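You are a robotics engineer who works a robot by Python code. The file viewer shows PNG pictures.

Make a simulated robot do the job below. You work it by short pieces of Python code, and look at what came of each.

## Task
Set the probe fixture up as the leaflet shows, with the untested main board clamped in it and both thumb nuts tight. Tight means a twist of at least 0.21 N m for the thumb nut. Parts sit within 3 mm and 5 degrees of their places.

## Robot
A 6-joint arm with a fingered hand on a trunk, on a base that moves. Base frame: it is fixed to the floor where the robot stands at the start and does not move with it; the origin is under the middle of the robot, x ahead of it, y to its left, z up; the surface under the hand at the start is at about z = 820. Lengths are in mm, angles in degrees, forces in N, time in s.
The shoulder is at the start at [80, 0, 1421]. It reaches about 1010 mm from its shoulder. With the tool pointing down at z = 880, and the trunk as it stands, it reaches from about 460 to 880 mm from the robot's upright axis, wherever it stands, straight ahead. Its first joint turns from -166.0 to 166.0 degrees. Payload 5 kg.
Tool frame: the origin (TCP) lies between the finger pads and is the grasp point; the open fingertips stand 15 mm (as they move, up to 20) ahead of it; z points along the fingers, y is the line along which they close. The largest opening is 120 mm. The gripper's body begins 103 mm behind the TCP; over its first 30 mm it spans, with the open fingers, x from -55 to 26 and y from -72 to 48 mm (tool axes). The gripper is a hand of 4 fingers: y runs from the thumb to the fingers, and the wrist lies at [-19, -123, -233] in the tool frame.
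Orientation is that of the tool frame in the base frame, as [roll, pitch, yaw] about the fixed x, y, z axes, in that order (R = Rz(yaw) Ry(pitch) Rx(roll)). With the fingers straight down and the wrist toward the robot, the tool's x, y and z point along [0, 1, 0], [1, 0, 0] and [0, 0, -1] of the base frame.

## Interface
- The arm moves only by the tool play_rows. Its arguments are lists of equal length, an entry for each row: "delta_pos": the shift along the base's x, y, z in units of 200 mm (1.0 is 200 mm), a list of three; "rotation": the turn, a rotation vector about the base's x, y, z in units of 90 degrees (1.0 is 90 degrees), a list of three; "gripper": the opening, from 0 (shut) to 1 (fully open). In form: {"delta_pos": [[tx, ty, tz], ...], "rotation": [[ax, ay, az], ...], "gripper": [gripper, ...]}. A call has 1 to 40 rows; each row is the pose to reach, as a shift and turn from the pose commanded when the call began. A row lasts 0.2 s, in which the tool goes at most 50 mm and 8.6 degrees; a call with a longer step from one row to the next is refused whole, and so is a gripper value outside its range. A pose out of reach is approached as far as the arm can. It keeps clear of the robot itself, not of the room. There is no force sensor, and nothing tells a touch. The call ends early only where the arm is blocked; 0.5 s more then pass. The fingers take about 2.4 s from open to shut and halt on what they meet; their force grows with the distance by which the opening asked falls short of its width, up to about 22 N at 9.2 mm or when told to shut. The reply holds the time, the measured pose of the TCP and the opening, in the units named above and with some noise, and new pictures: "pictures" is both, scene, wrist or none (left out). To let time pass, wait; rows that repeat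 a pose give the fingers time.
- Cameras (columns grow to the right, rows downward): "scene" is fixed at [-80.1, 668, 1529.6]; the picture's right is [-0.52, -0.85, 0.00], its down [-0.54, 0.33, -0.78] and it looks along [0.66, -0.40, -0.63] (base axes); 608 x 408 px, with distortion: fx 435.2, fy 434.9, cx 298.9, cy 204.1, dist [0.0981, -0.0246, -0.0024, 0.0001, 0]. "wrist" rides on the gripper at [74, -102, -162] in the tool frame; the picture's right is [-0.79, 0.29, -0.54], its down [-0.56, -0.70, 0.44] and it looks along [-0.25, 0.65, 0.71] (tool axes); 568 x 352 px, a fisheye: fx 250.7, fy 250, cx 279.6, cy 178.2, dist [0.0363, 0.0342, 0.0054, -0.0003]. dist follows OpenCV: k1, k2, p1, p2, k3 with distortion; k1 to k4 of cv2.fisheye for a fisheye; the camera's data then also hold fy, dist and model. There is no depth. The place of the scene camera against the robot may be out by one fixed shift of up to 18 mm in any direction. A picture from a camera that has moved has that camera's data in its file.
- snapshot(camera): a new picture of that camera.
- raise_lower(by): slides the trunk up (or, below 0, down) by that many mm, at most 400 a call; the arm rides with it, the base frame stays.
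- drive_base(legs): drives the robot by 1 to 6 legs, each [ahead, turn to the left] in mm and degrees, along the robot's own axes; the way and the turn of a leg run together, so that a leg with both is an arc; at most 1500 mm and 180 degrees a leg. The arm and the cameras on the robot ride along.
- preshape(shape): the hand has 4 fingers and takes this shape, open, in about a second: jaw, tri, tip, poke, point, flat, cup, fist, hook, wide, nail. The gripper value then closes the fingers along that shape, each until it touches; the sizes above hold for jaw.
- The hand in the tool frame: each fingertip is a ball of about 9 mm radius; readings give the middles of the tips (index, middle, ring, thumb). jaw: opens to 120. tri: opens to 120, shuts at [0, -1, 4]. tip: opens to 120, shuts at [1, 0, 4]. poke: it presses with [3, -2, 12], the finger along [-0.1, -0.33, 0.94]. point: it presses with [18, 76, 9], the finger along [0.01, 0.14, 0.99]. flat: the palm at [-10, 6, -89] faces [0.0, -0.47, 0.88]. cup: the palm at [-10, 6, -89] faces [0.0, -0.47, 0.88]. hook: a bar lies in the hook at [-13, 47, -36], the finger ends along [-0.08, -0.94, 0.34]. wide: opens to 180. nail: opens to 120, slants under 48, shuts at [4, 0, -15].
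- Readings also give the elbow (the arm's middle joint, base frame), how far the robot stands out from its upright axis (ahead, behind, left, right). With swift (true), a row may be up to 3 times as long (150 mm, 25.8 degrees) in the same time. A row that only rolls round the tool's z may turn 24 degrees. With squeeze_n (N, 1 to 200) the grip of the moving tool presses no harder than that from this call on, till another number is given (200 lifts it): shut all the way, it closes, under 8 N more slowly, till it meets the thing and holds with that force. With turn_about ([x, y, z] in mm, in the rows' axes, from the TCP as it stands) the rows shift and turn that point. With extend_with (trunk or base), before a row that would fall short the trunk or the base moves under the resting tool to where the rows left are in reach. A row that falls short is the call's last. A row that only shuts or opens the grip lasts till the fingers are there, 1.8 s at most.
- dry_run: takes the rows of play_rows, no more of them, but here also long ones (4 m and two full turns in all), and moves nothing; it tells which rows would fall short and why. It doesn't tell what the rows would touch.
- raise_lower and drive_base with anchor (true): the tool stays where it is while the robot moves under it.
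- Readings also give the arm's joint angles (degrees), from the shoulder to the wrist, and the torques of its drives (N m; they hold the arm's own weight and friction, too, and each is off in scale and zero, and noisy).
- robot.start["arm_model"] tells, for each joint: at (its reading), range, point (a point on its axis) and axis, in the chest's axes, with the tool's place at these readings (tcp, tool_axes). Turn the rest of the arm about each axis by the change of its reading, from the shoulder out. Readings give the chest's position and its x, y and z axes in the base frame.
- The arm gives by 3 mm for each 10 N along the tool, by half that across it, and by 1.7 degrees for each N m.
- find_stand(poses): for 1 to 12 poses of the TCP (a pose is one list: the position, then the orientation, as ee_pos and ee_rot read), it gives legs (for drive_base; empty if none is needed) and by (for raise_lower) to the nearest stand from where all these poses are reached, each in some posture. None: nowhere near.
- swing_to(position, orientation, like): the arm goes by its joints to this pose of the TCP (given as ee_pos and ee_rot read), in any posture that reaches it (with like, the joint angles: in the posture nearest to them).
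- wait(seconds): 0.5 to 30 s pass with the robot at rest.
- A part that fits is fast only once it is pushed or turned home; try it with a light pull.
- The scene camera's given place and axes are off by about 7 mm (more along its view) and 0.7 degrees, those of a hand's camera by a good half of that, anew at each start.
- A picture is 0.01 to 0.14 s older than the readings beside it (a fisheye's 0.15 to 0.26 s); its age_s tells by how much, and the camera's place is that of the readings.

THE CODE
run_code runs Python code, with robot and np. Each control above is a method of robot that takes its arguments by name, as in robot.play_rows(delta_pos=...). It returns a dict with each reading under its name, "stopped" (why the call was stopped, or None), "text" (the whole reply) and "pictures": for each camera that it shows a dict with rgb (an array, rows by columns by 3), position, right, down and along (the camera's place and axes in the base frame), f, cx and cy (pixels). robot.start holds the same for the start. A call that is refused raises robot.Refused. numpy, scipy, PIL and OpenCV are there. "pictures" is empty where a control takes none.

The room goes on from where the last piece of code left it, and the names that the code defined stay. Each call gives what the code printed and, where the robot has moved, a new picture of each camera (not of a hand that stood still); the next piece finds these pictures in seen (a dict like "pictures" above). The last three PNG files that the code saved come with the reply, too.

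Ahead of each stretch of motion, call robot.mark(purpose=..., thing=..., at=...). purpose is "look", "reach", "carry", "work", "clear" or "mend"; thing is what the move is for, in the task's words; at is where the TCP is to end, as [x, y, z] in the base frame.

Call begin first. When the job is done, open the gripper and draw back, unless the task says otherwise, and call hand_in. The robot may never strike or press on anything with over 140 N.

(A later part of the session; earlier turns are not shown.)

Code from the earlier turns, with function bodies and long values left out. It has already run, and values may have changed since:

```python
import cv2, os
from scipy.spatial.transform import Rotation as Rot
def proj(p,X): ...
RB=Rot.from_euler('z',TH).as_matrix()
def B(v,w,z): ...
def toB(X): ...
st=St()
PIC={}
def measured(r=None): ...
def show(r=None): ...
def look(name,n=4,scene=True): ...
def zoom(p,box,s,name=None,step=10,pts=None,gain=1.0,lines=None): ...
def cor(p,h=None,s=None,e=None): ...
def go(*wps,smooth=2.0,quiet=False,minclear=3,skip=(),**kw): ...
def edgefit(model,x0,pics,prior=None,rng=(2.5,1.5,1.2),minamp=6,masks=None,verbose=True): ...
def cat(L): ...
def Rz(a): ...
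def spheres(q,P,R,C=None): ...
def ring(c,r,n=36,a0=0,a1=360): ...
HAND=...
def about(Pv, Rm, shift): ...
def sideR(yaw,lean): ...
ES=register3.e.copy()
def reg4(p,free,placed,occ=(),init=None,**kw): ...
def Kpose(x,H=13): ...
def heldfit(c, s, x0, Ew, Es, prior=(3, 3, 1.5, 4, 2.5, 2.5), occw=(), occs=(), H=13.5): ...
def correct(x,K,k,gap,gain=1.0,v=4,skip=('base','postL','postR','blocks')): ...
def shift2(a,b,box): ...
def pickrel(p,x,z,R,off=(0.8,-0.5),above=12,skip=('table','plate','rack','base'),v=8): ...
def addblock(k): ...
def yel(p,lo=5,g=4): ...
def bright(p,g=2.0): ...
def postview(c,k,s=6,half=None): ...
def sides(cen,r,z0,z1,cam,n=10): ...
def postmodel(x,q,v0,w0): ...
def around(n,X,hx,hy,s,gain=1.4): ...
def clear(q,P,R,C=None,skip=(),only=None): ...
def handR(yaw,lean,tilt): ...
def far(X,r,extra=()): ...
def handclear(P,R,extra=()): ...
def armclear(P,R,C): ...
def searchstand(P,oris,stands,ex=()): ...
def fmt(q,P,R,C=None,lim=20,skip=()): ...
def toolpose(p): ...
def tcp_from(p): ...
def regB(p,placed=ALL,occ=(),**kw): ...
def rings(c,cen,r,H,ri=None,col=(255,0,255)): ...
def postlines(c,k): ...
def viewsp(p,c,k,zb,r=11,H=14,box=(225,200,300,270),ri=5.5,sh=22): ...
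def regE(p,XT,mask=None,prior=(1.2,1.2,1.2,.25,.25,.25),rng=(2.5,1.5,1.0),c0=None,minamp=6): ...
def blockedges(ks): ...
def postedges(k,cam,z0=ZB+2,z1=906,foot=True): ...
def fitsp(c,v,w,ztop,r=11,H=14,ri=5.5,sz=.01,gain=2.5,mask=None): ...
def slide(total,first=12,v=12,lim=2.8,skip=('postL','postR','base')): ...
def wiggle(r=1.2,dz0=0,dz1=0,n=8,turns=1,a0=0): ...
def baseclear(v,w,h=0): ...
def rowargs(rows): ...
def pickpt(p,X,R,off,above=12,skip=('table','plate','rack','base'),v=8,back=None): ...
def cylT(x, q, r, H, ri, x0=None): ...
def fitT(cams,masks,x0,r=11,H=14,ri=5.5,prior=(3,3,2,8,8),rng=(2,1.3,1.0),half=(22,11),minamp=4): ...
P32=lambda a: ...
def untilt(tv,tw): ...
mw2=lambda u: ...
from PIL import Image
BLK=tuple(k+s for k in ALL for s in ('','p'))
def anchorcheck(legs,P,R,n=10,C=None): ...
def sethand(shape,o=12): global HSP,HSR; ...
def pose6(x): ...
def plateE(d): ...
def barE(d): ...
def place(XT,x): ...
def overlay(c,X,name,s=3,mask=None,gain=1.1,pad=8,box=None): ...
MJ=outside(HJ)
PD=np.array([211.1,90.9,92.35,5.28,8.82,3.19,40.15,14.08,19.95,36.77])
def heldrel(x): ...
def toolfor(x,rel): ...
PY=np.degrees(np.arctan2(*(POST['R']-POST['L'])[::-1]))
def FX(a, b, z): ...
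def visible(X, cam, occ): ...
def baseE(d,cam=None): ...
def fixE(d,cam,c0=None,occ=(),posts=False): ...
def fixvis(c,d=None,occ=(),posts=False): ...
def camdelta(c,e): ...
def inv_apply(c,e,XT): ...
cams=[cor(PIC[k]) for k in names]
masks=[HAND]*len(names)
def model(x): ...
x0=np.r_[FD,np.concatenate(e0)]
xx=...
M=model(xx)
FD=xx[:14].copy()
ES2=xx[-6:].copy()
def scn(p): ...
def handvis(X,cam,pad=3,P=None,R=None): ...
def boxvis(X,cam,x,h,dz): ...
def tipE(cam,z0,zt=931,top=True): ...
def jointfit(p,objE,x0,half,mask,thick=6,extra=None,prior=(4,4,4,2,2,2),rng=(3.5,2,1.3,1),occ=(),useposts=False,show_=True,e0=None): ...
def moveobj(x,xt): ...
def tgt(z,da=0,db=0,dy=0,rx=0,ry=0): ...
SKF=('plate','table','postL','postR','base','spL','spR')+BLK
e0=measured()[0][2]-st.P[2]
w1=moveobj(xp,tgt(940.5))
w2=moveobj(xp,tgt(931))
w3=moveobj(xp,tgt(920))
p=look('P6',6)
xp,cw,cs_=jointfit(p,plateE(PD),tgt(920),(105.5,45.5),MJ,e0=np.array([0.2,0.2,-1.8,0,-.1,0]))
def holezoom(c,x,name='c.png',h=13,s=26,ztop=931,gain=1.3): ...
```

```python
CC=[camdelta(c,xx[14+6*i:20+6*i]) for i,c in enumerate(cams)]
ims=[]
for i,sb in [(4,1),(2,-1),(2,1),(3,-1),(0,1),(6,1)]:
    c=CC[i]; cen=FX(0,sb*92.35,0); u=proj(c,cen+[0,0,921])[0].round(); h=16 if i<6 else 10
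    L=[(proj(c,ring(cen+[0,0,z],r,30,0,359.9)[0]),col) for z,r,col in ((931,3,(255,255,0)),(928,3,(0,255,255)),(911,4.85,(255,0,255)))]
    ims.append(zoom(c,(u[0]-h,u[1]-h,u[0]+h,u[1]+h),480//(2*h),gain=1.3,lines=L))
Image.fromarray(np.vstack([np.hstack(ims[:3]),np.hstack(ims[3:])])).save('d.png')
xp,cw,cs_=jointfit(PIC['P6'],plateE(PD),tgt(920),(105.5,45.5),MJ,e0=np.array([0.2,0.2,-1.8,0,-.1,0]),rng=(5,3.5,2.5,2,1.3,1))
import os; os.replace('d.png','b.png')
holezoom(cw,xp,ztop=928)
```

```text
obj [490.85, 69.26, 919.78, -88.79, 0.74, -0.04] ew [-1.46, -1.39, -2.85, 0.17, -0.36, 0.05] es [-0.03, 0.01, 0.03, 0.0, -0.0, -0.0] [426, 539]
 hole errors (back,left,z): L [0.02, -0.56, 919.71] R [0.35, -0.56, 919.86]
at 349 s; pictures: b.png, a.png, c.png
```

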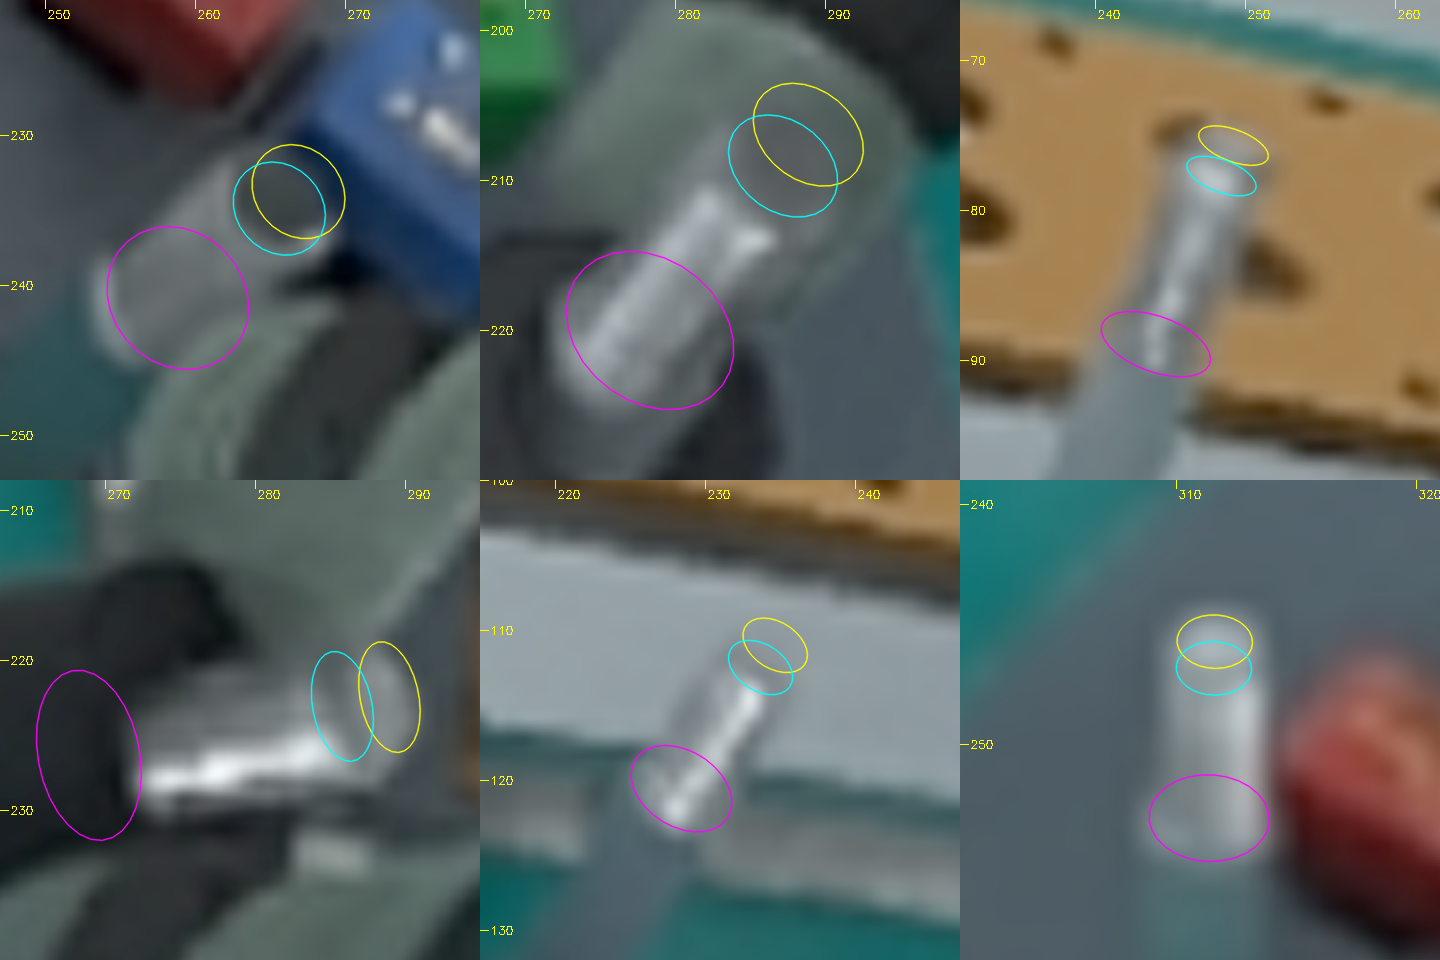

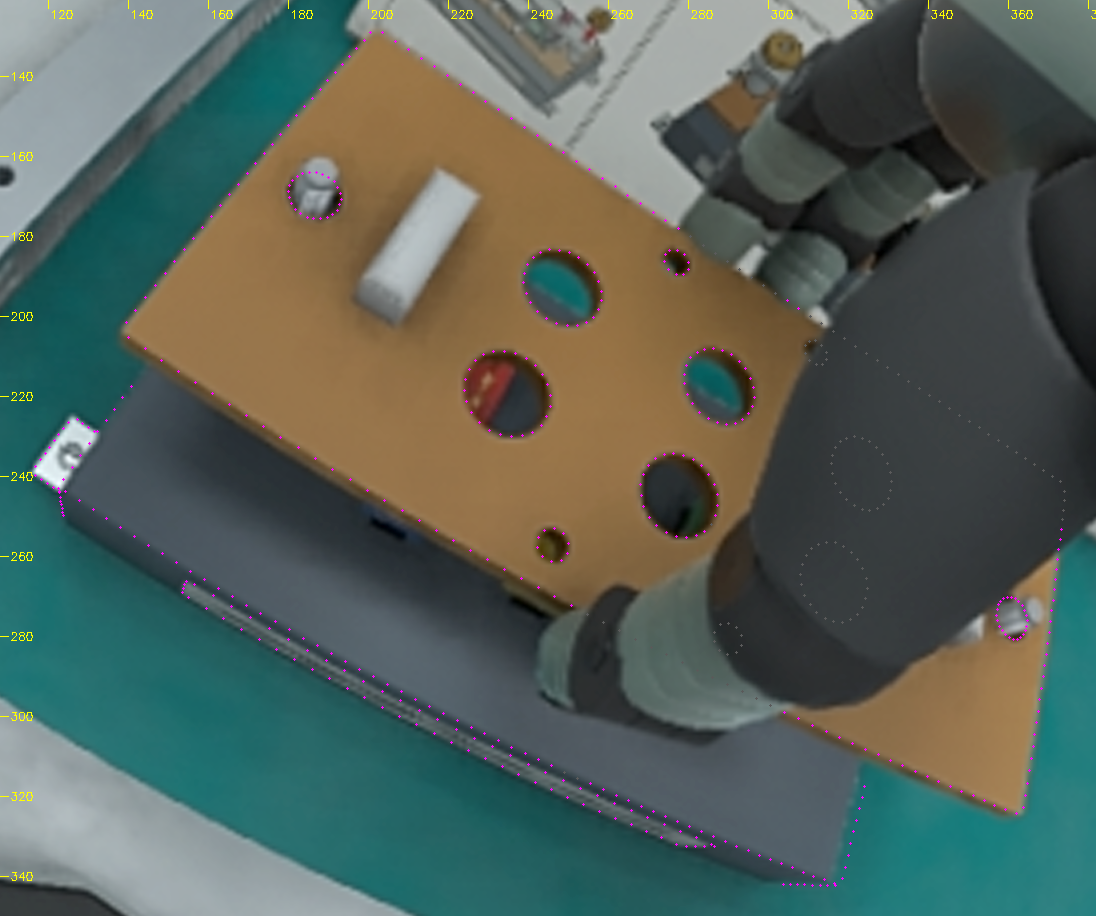

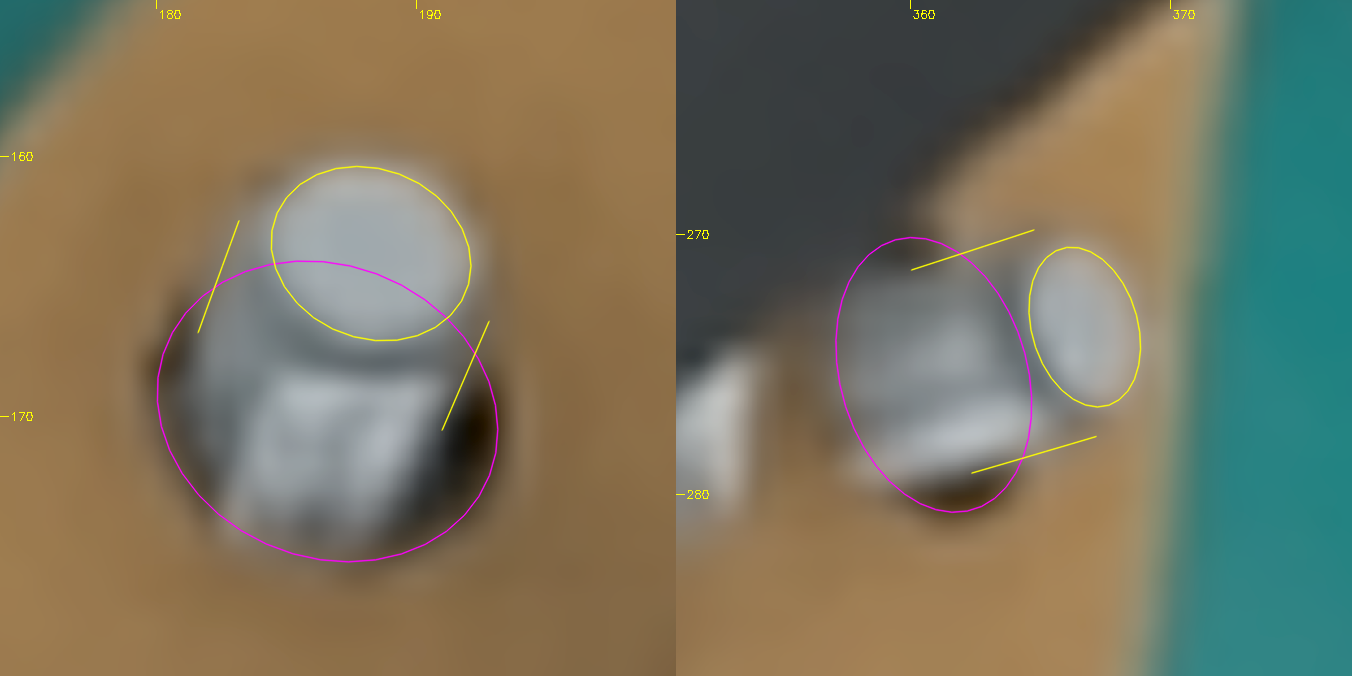

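```python
def postsrel(p,objE,x0,mask,h0,name='c.png',rt=3.1,hp=92.35,rh=None):
    c=cor(p)
    x=edgefit(lambda x:[place(objE,x)],x0,[c],[5,5,5,3,3,3],rng=(4,2.5,1.5,1),masks=[mask],verbose=False)
    P,R=pose6(x); ax=R[:,0].copy(); ax[2]=0; ax/=np.linalg.norm(ax); bk=np.cross([0,0,1],ax); cam=c['position']
    def cen(y,sb): return P-sb*hp*ax+(y[0]+sb*y[2])*bk-y[1]*ax     # y: back, left, twist (L back +), height of the tops over the middle of the top face
    def model(y):
        E=[]
        for sb in (1,-1):
            C_=cen(y,sb); zt=P[2]+y[3]; d=cam-C_; a=np.degrees(np.arctan2(d[1],d[0])); zh=(P-sb*hp*R[:,0])[2]
            E+=[ring(np.r_[C_[:2],zt],y[4],28,a+60,a+300),ring(np.r_[C_[:2],zt],y[4],8,a-60,a+60)]
            if h0>6: E+=sides(C_*[1,1,0],y[5],zh+1.0,P[2]+h0-2,cam,8)
        return [cat(E)]
    y=edgefit(model,[0,0,0,h0,rt,3.95],[c],[2,2,2,3,.15,.15],rng=(2,1.2,.8),masks=[None],minamp=3,verbose=False)
    print('obj',x.round(2).tolist(),'posts minus holes: L back %.2f, R back %.2f, left %.2f, top %.2f r %.2f %.2f'%(y[0]+y[2],y[0]-y[2],y[1],y[3],y[4],y[5]))
    X=model(y)[0][0]; ims=[]; h=12; s=28
    for sb in (1,-1):
        Hc=P-sb*hp*R[:,0]; u=proj(c,Hc+[0,0,y[3]/2])[0].round()
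        im=zoom(c,(u[0]-h,u[1]-h,u[0]+h,u[1]+h),s,gain=1.2,lines=[(proj(c,ring(Hc,PD[3] if rh is None else rh,40,0,359.9)[0]),(255,0,255))])
        for q_ in proj(c,X): cv2.circle(im,(int((q_[0]-u[0]+h)*s),int((q_[1]-u[1]+h)*s)),2,(255,255,0),-1)
        ims.append(im)
    Image.fromarray(np.hstack(ims)).save(name); return x,y
x,y=postsrel(PIC['P6'],plateE(PD),tgt(921.5),MJ,8.3)
p=look('P6b',10); x,y=postsrel(p,plateE(PD),tgt(921.5),MJ,8.3,'b.png')
xp,cw,cs_=jointfit(p,plateE(PD),tgt(920.5),(105.5,45.5),MJ,e0=np.array([0.2,0.2,-1.8,0,-.1,0]),rng=(3,2,1.3,1),show_=False)
```

```text
obj [491.49, 69.86, 921.9, -88.87, 0.42, -0.1] posts minus holes: L back 0.04, R back -0.11, left 0.60, top 8.22 r 2.94 3.82
obj [491.49, 69.85, 921.9, -88.86, 0.44, -0.1] posts minus holes: L back 0.04, R back -0.12, left 0.60, top 8.22 r 2.94 3.82
obj [490.87, 69.22, 919.76, -88.79, 0.72, -0.03] ew [-1.37, -1.42, -2.82, 0.18, -0.34, 0.05] es [-0.03, 0.0, 0.03, 0.0, -0.0, -0.01] [428, 538]
 hole errors (back,left,z): L [0.04, -0.59, 919.72] R [0.36, -0.59, 919.8]
at 349 s; pictures: c.png, b.png
```

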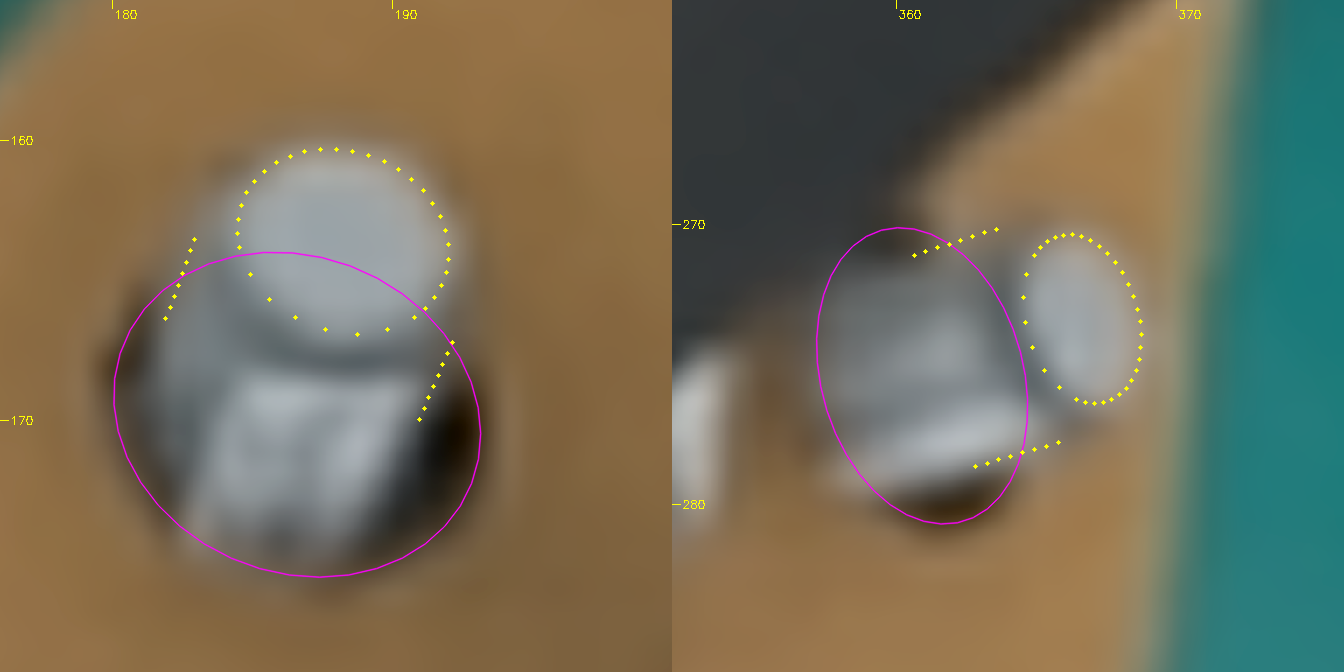

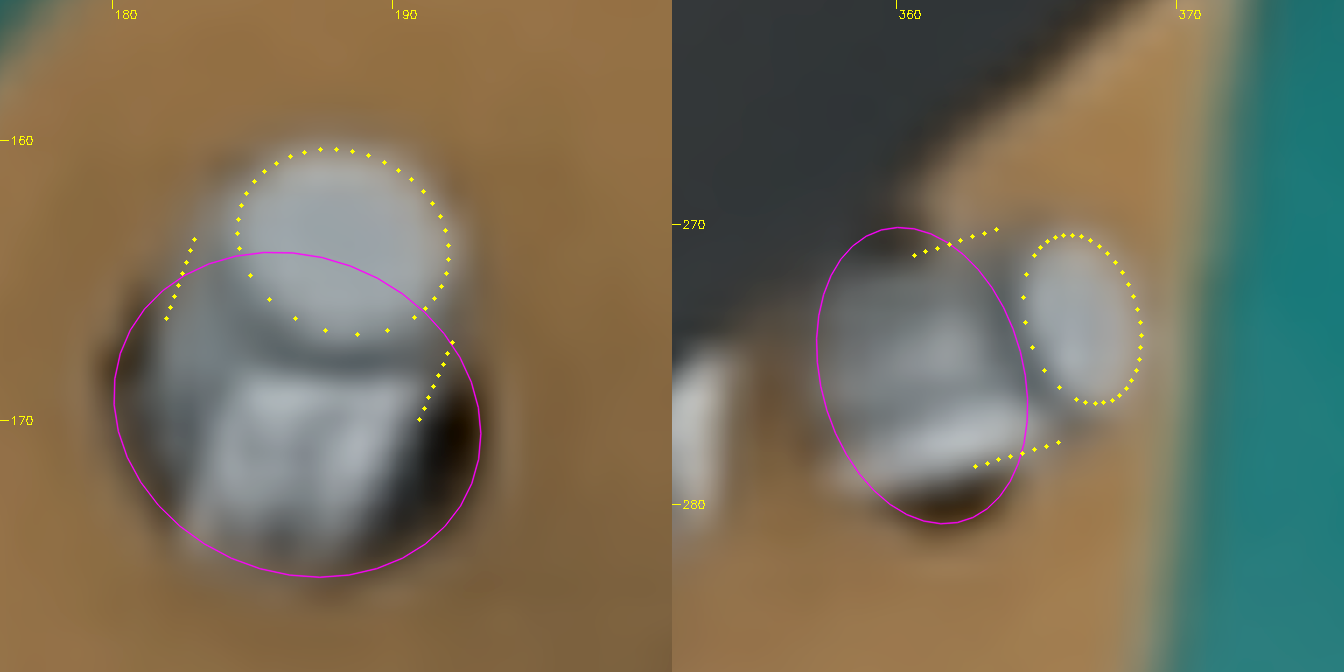

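```python
print(st.r['joint torques'])
d=FX(-0.08,0.6,0)-FX(0,0,0)
P0=st.P.copy()
go(dict(P=P0+d+[0,0,-2],v=1.5),dict(P=P0+d+[0,0,-8.7],v=2.5),smooth=1.0,skip=SKF,quiet=True); show(); print(st.r['joint torques'])
p=look('P7',8); x,y=postsrel(p,plateE(PD),tgt(913.2),MJ,16.9)
print(toB(tcp_from(p)-st.P), toB(tcp_from(PIC['P6b'])-PIC['P6b']['cmd'][0]))
```

```text
[1.01, 11.31, 0.4, 10.06, 0.45, 1.61, -0.03]
t 350.7 bench [490.5  77.  915.6] err [-1.3  0.9  0.6] [-0.2  0.   0.2] w 84.9 q [69.5, -6.0, 0.0, 104.9, 14.9, -64.3, -19.5] stopped None
[1.63, 10.82, 0.7, 9.97, 0.54, 1.44, -0.1]
obj [490.56, 68.75, 913.58, -88.54, 0.51, -2.78] posts minus holes: L back 0.33, R back -1.01, left -0.59, top 18.46 r 2.93 3.60
[ 0.2 -2.1 -0.2] [ 0.9 -0.7 -0.6]
at 351 s; pictures: scene, wrist, c.png
```

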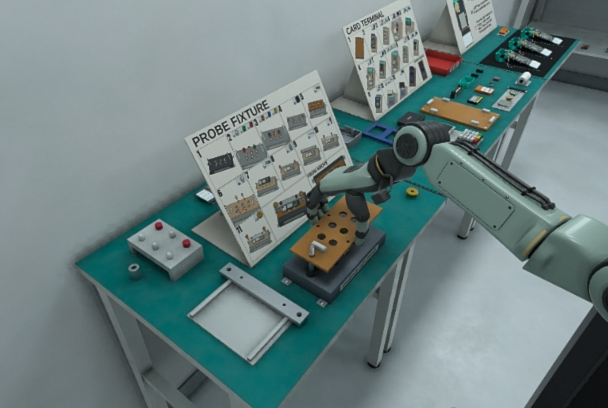

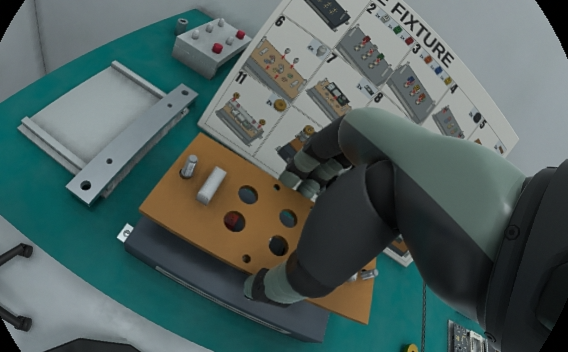

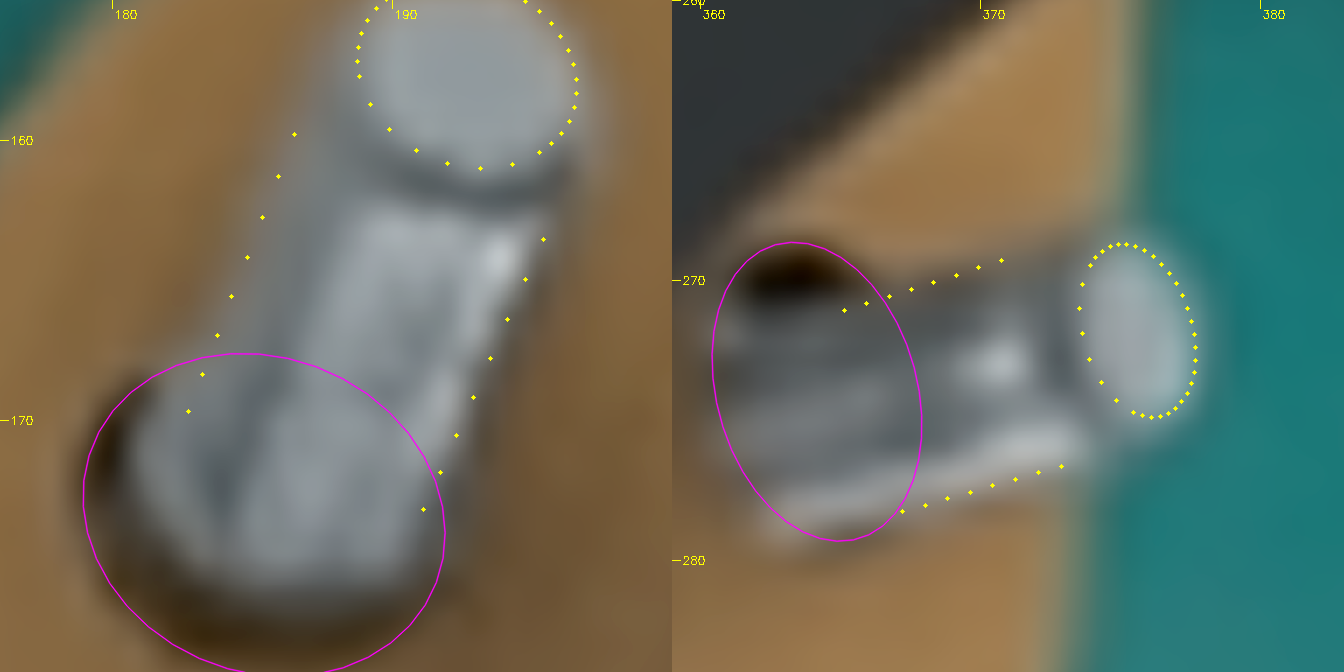

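```python
p=PIC['P7']; c=cor(p)
x=edgefit(lambda x:[place(plateE(PD),x)],[490.56,68.75,913.58,-88.54,0.51,-3.2],[c],[5,5,5,3,3,3],rng=(3,2.5,1.5,1,1),masks=[MJ])
overlay(c,place(plateE(PD),x)[0],'d.png',5,MJ)
x,y=postsrel(p,plateE(PD),x,MJ,18.4)
xp,cw,cs_=jointfit(p,plateE(PD),x-[0,0,2,0,0,0],(105.5,45.5),MJ,e0=np.array([0.2,0.2,-1.8,0,-.1,0]),rng=(3,2,1.3,1))
os.replace('d.png','a.png'); print(st.r['fingertips'])
```

```text
fit [490.56, 68.75, 913.57, -88.54, 0.55, -2.79] n [264] mad px 0.12
obj [490.56, 68.75, 913.57, -88.54, 0.54, -2.79] posts minus holes: L back 0.33, R back -1.03, left -0.59, top 18.45 r 2.93 3.59
obj [490.25, 71.03, 912.26, -88.35, 1.04, -3.18] ew [-3.29, 2.22, -3.04, -0.17, -0.75, 0.15] es [0.01, 0.05, 0.08, 0.01, -0.01, -0.02] [433, 523]
 hole errors (back,left,z): L [-1.17, 1.09, 907.14] R [0.41, 1.38, 917.38]
[[7.8, 49.8, 5.3], [-13.5, 51.2, 4.4], [-35.7, 49.9, -0.1], [-0.3, -52.4, 3.7]]
at 351 s; pictures: a.png, c.png, b.png
```

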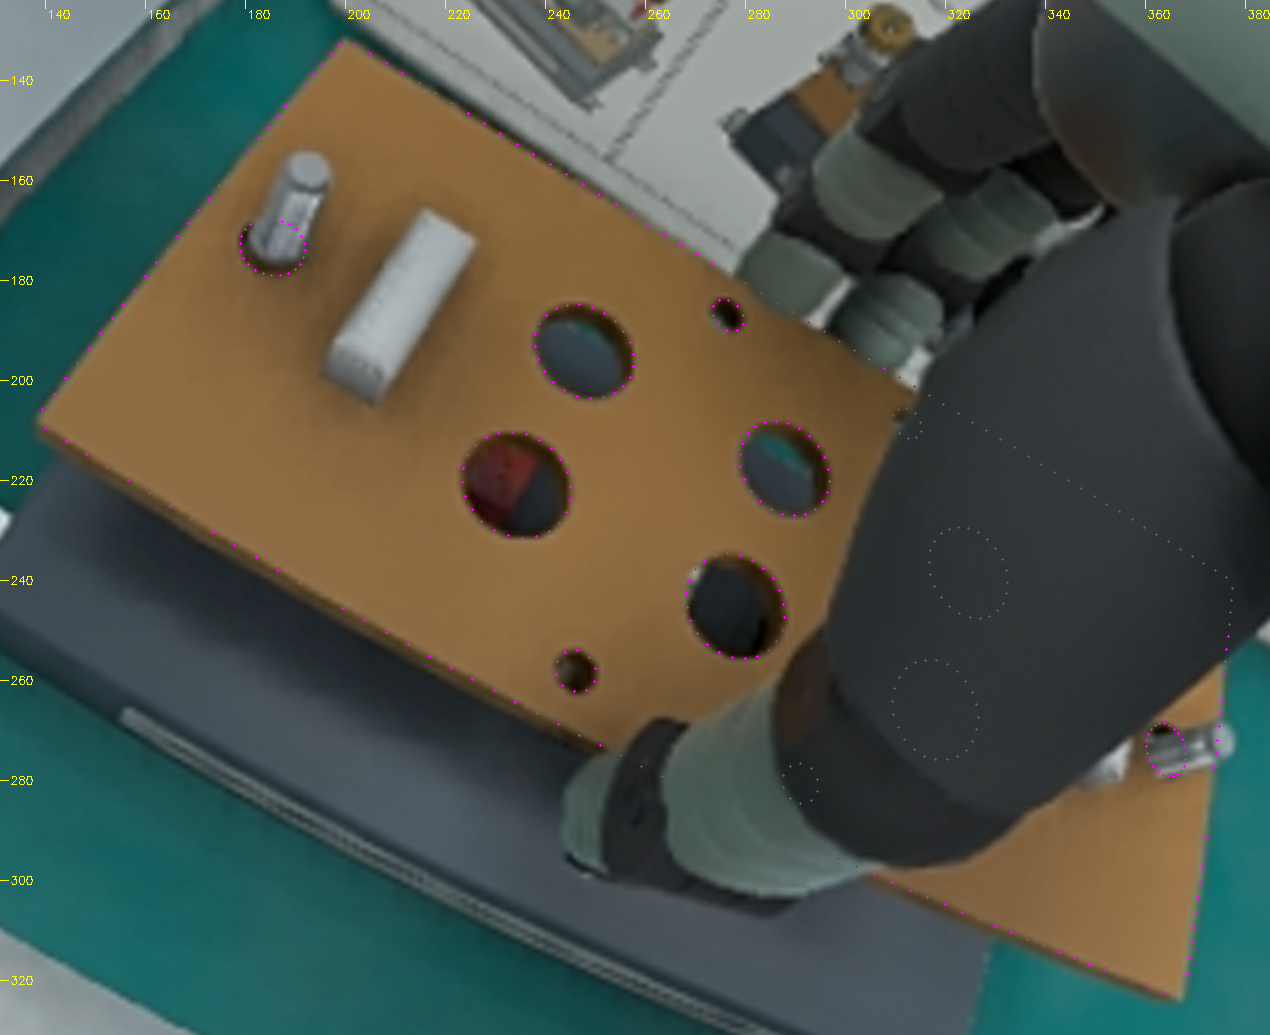

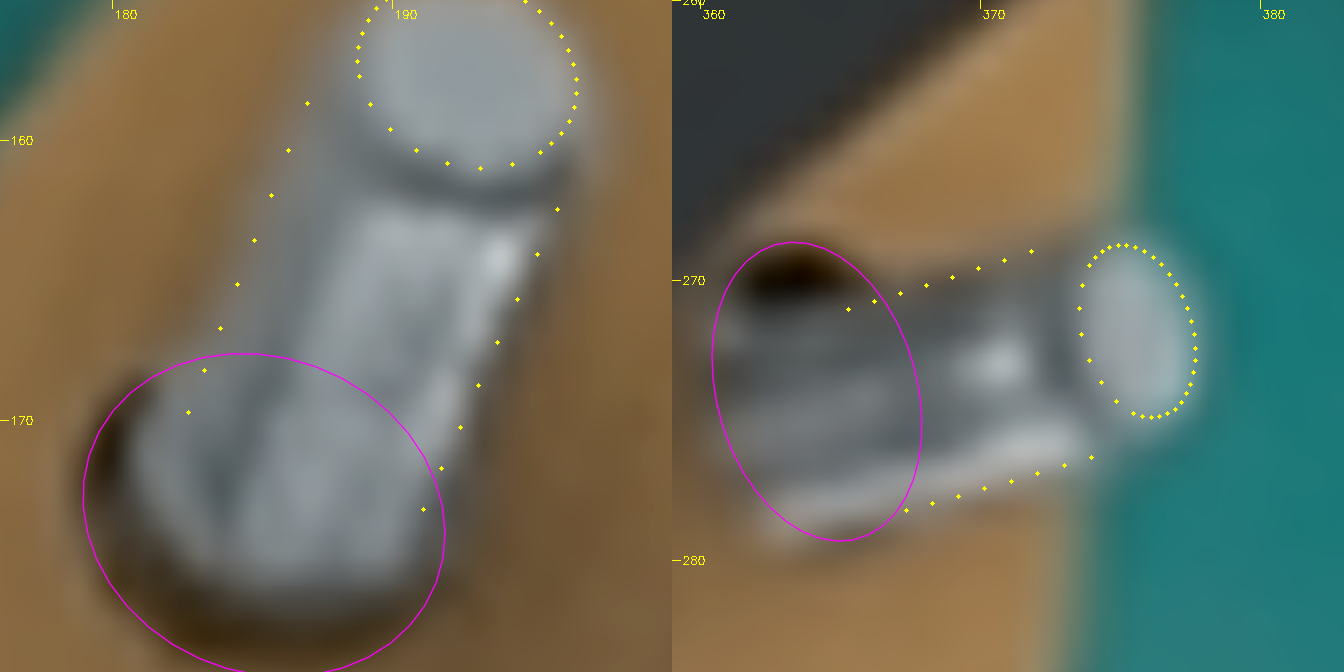

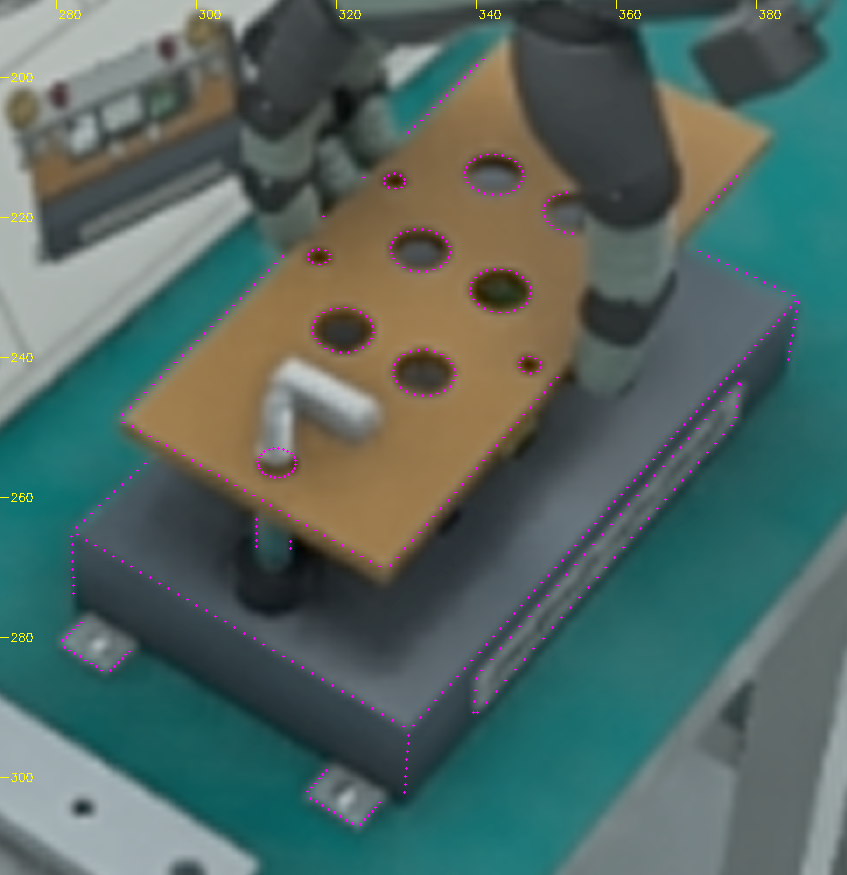

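```python
PLp=FX(0,92.35,910)
w=about(PLp,Rz(-0.4),FX(-0.7,-0.4,0)-FX(0,0,0)); print(toB(w['P']-st.P))
go(dict(w,v=0.45),smooth=1.0,skip=SKF,quiet=True); show(); print(st.r['joint torques'])
p=look('P8',8); x,y=postsrel(p,plateE(PD),x,MJ,18.4)
```

```text
[-1.3 -0.4  0. ]
t 351.6 bench [490.1  75.4 915.8] err [-0.4 -0.2  0.8] [-0.   0.   0.2] w 85.2 q [69.7, -6.1, 0.0, 105.1, 15.0, -64.5, -19.2] stopped None
[1.8, 9.57, 0.5, 9.78, 0.41, 1.11, -0.07]
obj [489.62, 70.21, 914.48, -88.85, 0.52, -1.21] posts minus holes: L back 0.21, R back 0.64, left -0.12, top 19.52 r 2.93 3.60
at 352 s; pictures: scene, wrist, c.png
```

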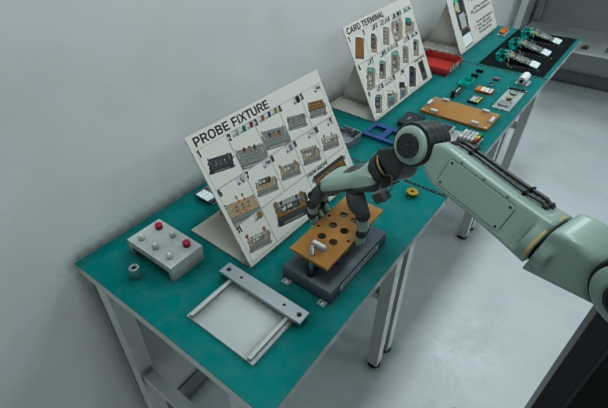

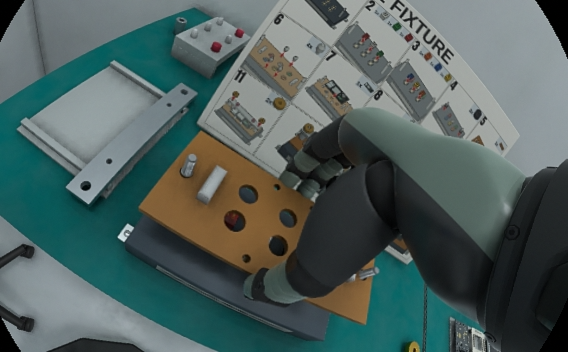

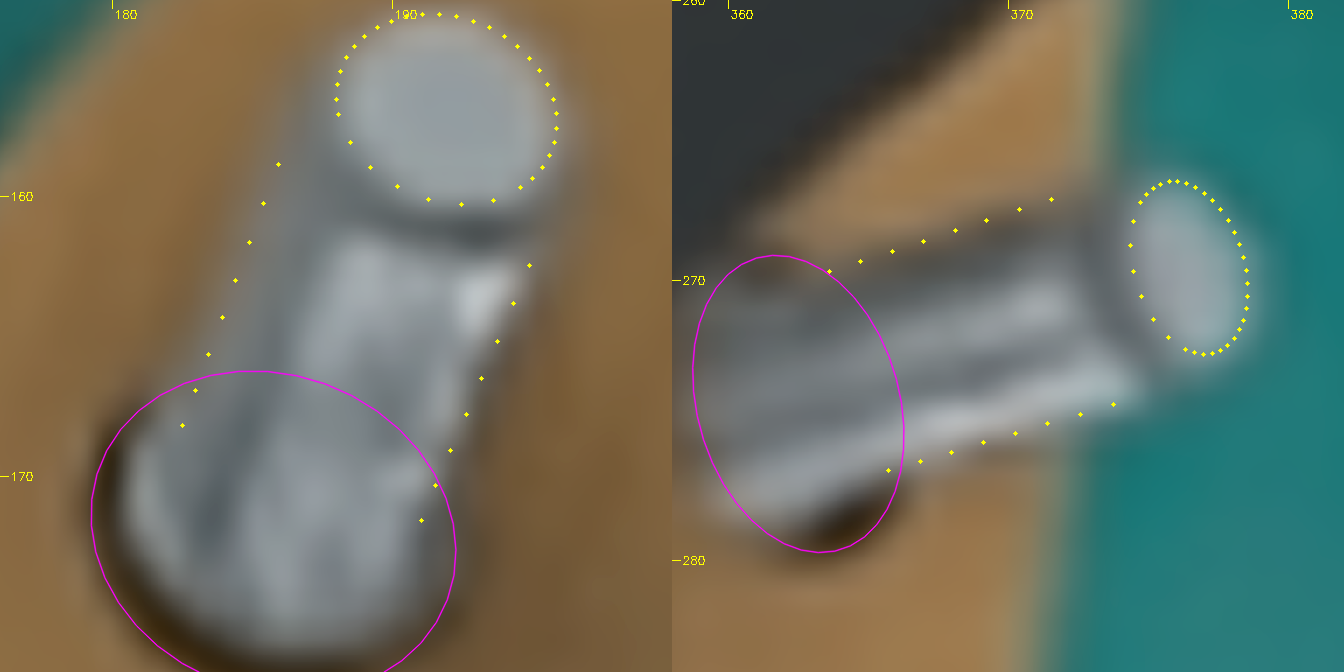

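```python
Pp,Rp_=pose6(x)
w=about(PLp,Rz(0.15),FX(0.2,0,0)-FX(0,0,0))
Dl=Rot.from_rotvec(np.radians(1.0)*Rp_[:,1]).as_matrix()
pv=FX(0,0,911)
P1=pv+Dl@(w['P']-pv); R1=Dl@w['R']
go(dict(P=P1+[0,0,-5],R=R1,v=3),dict(P=P1+[0,0,-17],v=5),smooth=1.0,skip=SKF,quiet=True); show(); print(st.r['joint torques'])
p=look('P9',3); c=cor(p)
x=edgefit(lambda x:[place(plateE(PD),x)],tgt(897.5),[c],[5,5,5,3,3,3],rng=(5,3,2.5,1.5,1),masks=[MJ])
assert abs(x[5])<2 and x[2]<900
go(dict(P=P1+[0,0,-32],v=6),dict(P=P1+[0,0,-37.5],v=3),smooth=1.0,skip=SKF,quiet=True); show(); print(st.r['joint torques'])
p=look('P10',5); c=cor(p)
x=edgefit(lambda x:[place(plateE(PD),x)],tgt(877),[c],[5,5,5,3,3,3],rng=(5,3,2.5,1.5,1),masks=[MJ])
xp,cw,cs_=jointfit(p,plateE(PD),x-[0,0,2,0,0,0],(105.5,45.5),MJ,e0=np.array([0.2,0.2,-1.8,0,-.1,0]),rng=(3,2,1.3,1),useposts=True)
```

```text
t 352.9 bench [490.9  74.9 897.8] err [ 0.  -0.6 -0.3] [-0.4  0.   0.2] w 85.2 q [70.2, -6.0, 0.0, 101.9, 16.4, -61.9, -20.6] stopped None
[1.08, 10.93, 0.62, 10.48, 0.61, 1.48, -0.07]
fit [490.86, 68.66, 895.31, -89.19, 0.41, -0.5] n [266] mad px 0.12
t 354.6 bench [490.4  77.3 877.5] err [-0.5  1.8 -0.1] [-0.3 -0.1  0.2] w 85.1 q [70.1, -5.9, 0.0, 98.5, 16.9, -58.6, -21.7] stopped None
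[0.72, 9.44, 0.53, 9.51, 0.47, 1.21, 0.05]
fit [490.63, 70.41, 876.63, -89.25, 0.66, -0.65] n [261] mad px 0.12
obj [490.79, 69.77, 872.91, -89.16, 0.84, -0.52] ew [-0.45, -1.06, -4.36, 0.15, -0.29, 0.05] es [-0.06, 0.07, 0.04, 0.01, -0.0, -0.0] [474, 521]
 hole errors (back,left,z): L [0.58, -0.05, 872.07] R [-0.31, -0.04, 873.75]
at 355 s; pictures: scene, wrist, a.png, b.png
```

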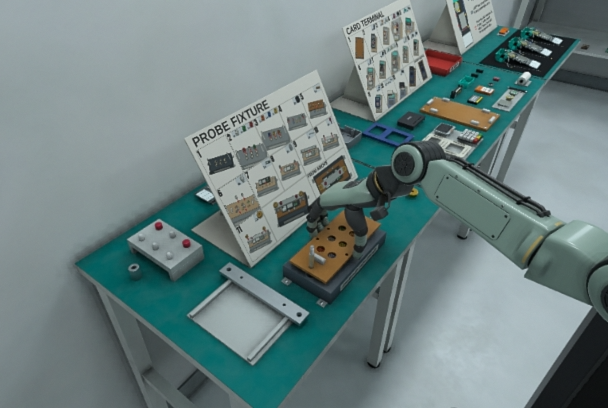

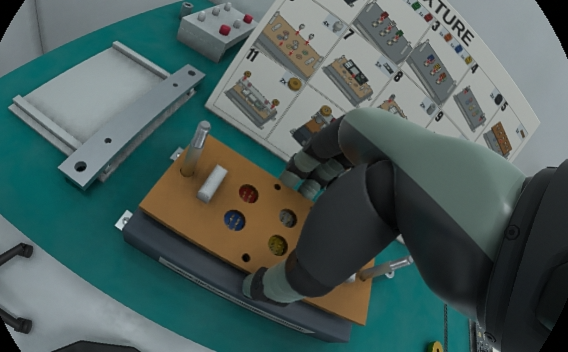

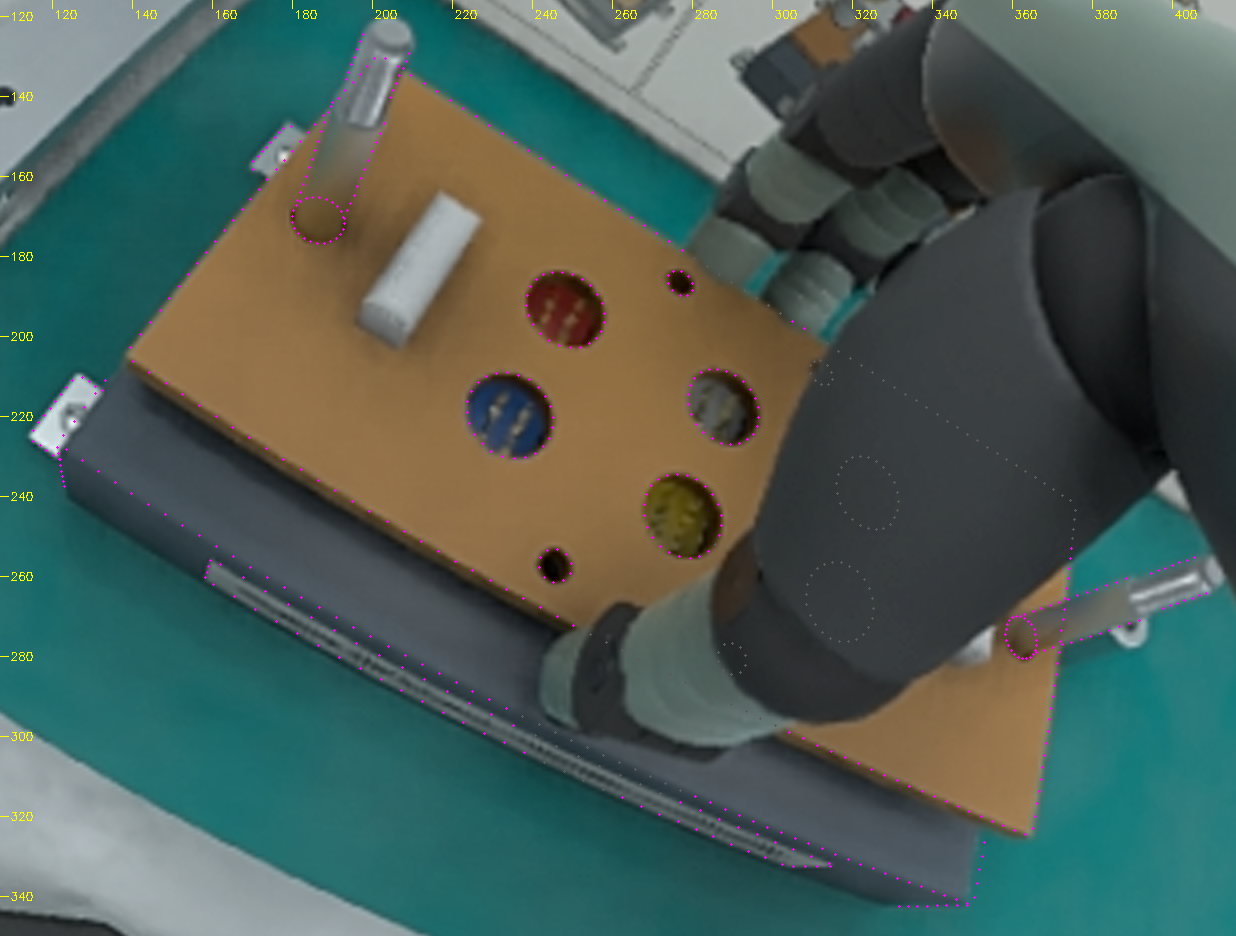

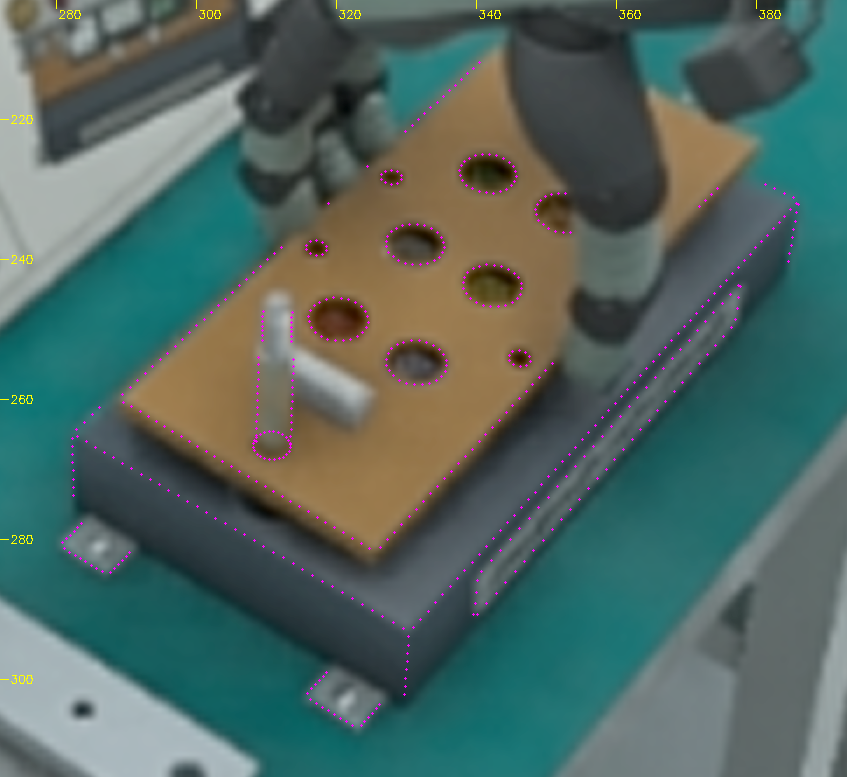

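```python
ims=[]
for k in ['Wh1','Wh2','Wh3','B3','O1','P2']:
    c=cor(PIC[k]); X=np.array([B(785,271,868),B(830,315,868),B(785,314,868),B(740,313,868),B(830,270,868),B(740,269,868)]); U=proj(c,X); print(k,toB(c['position']),U.round().tolist())
zoom(cor(PIC['P2']),(370,280,470,350),12,'a.png',gain=1.1)
def leafortho(c,w0,w1,s0,s1,s=4,gain=1.0):
    a=B(615,0,819); u=B(152,0,265); u/=np.linalg.norm(u); e=B(0,1,0)
    ss=s1-np.arange(int((s1-s0)*s))/s; ws=w1-np.arange(int((w1-w0)*s))/s; Wg,Sg=np.meshgrid(ws,ss)
    uv=proj(c,a+Sg.ravel()[:,None]*u+Wg.ravel()[:,None]*e).astype(np.float32)
    return cv2.remap(c['rgb'],uv[:,0].reshape(Wg.shape),uv[:,1].reshape(Wg.shape),cv2.INTER_CUBIC)
Image.fromarray(np.vstack([leafortho(cor(PIC['K8']),-20,215,80,200,5),leafortho(cor(PIC['P10']),-20,215,80,200,5)])).save('b.png')
Image.fromarray(PIC['Wh2']['rgb']).resize((1420,880),Image.LANCZOS).save('c.png')
```

```text
Wh1 [ 754.3  396.6 1035.6] [[181.0, 140.0], [101.0, 144.0], [151.0, 178.0], [203.0, 210.0], [138.0, 110.0], [227.0, 169.0]]
Wh2 [757.2 389.2 999.6] [[189.0, 119.0], [92.0, 122.0], [153.0, 161.0], [217.0, 201.0], [138.0, 84.0], [243.0, 153.0]]
Wh3 [ 755.1  389.  1038.5] [[174.0, 147.0], [93.0, 154.0], [143.0, 187.0], [197.0, 219.0], [130.0, 117.0], [221.0, 176.0]]
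B3 [ 841.6  379.6 1180.4] [[244.0, 312.0], [196.0, 299.0], [216.0, 331.0], [237.0, 361.0], [227.0, 282.0], [264.0, 341.0]]
O1 [ 797.6  495.3 1030.5] [[369.0, 252.0], [328.0, 219.0], [344.0, 263.0], [360.0, 307.0], [355.0, 213.0], [384.0, 291.0]]
P2 [ 469.5  237.8 1012.4] [[441.0, 376.0], [456.0, 345.0], [442.0, 339.0], [425.0, 332.0], [456.0, 381.0], [422.0, 373.0]]
at 355 s; pictures: a.png, b.png, c.png
```

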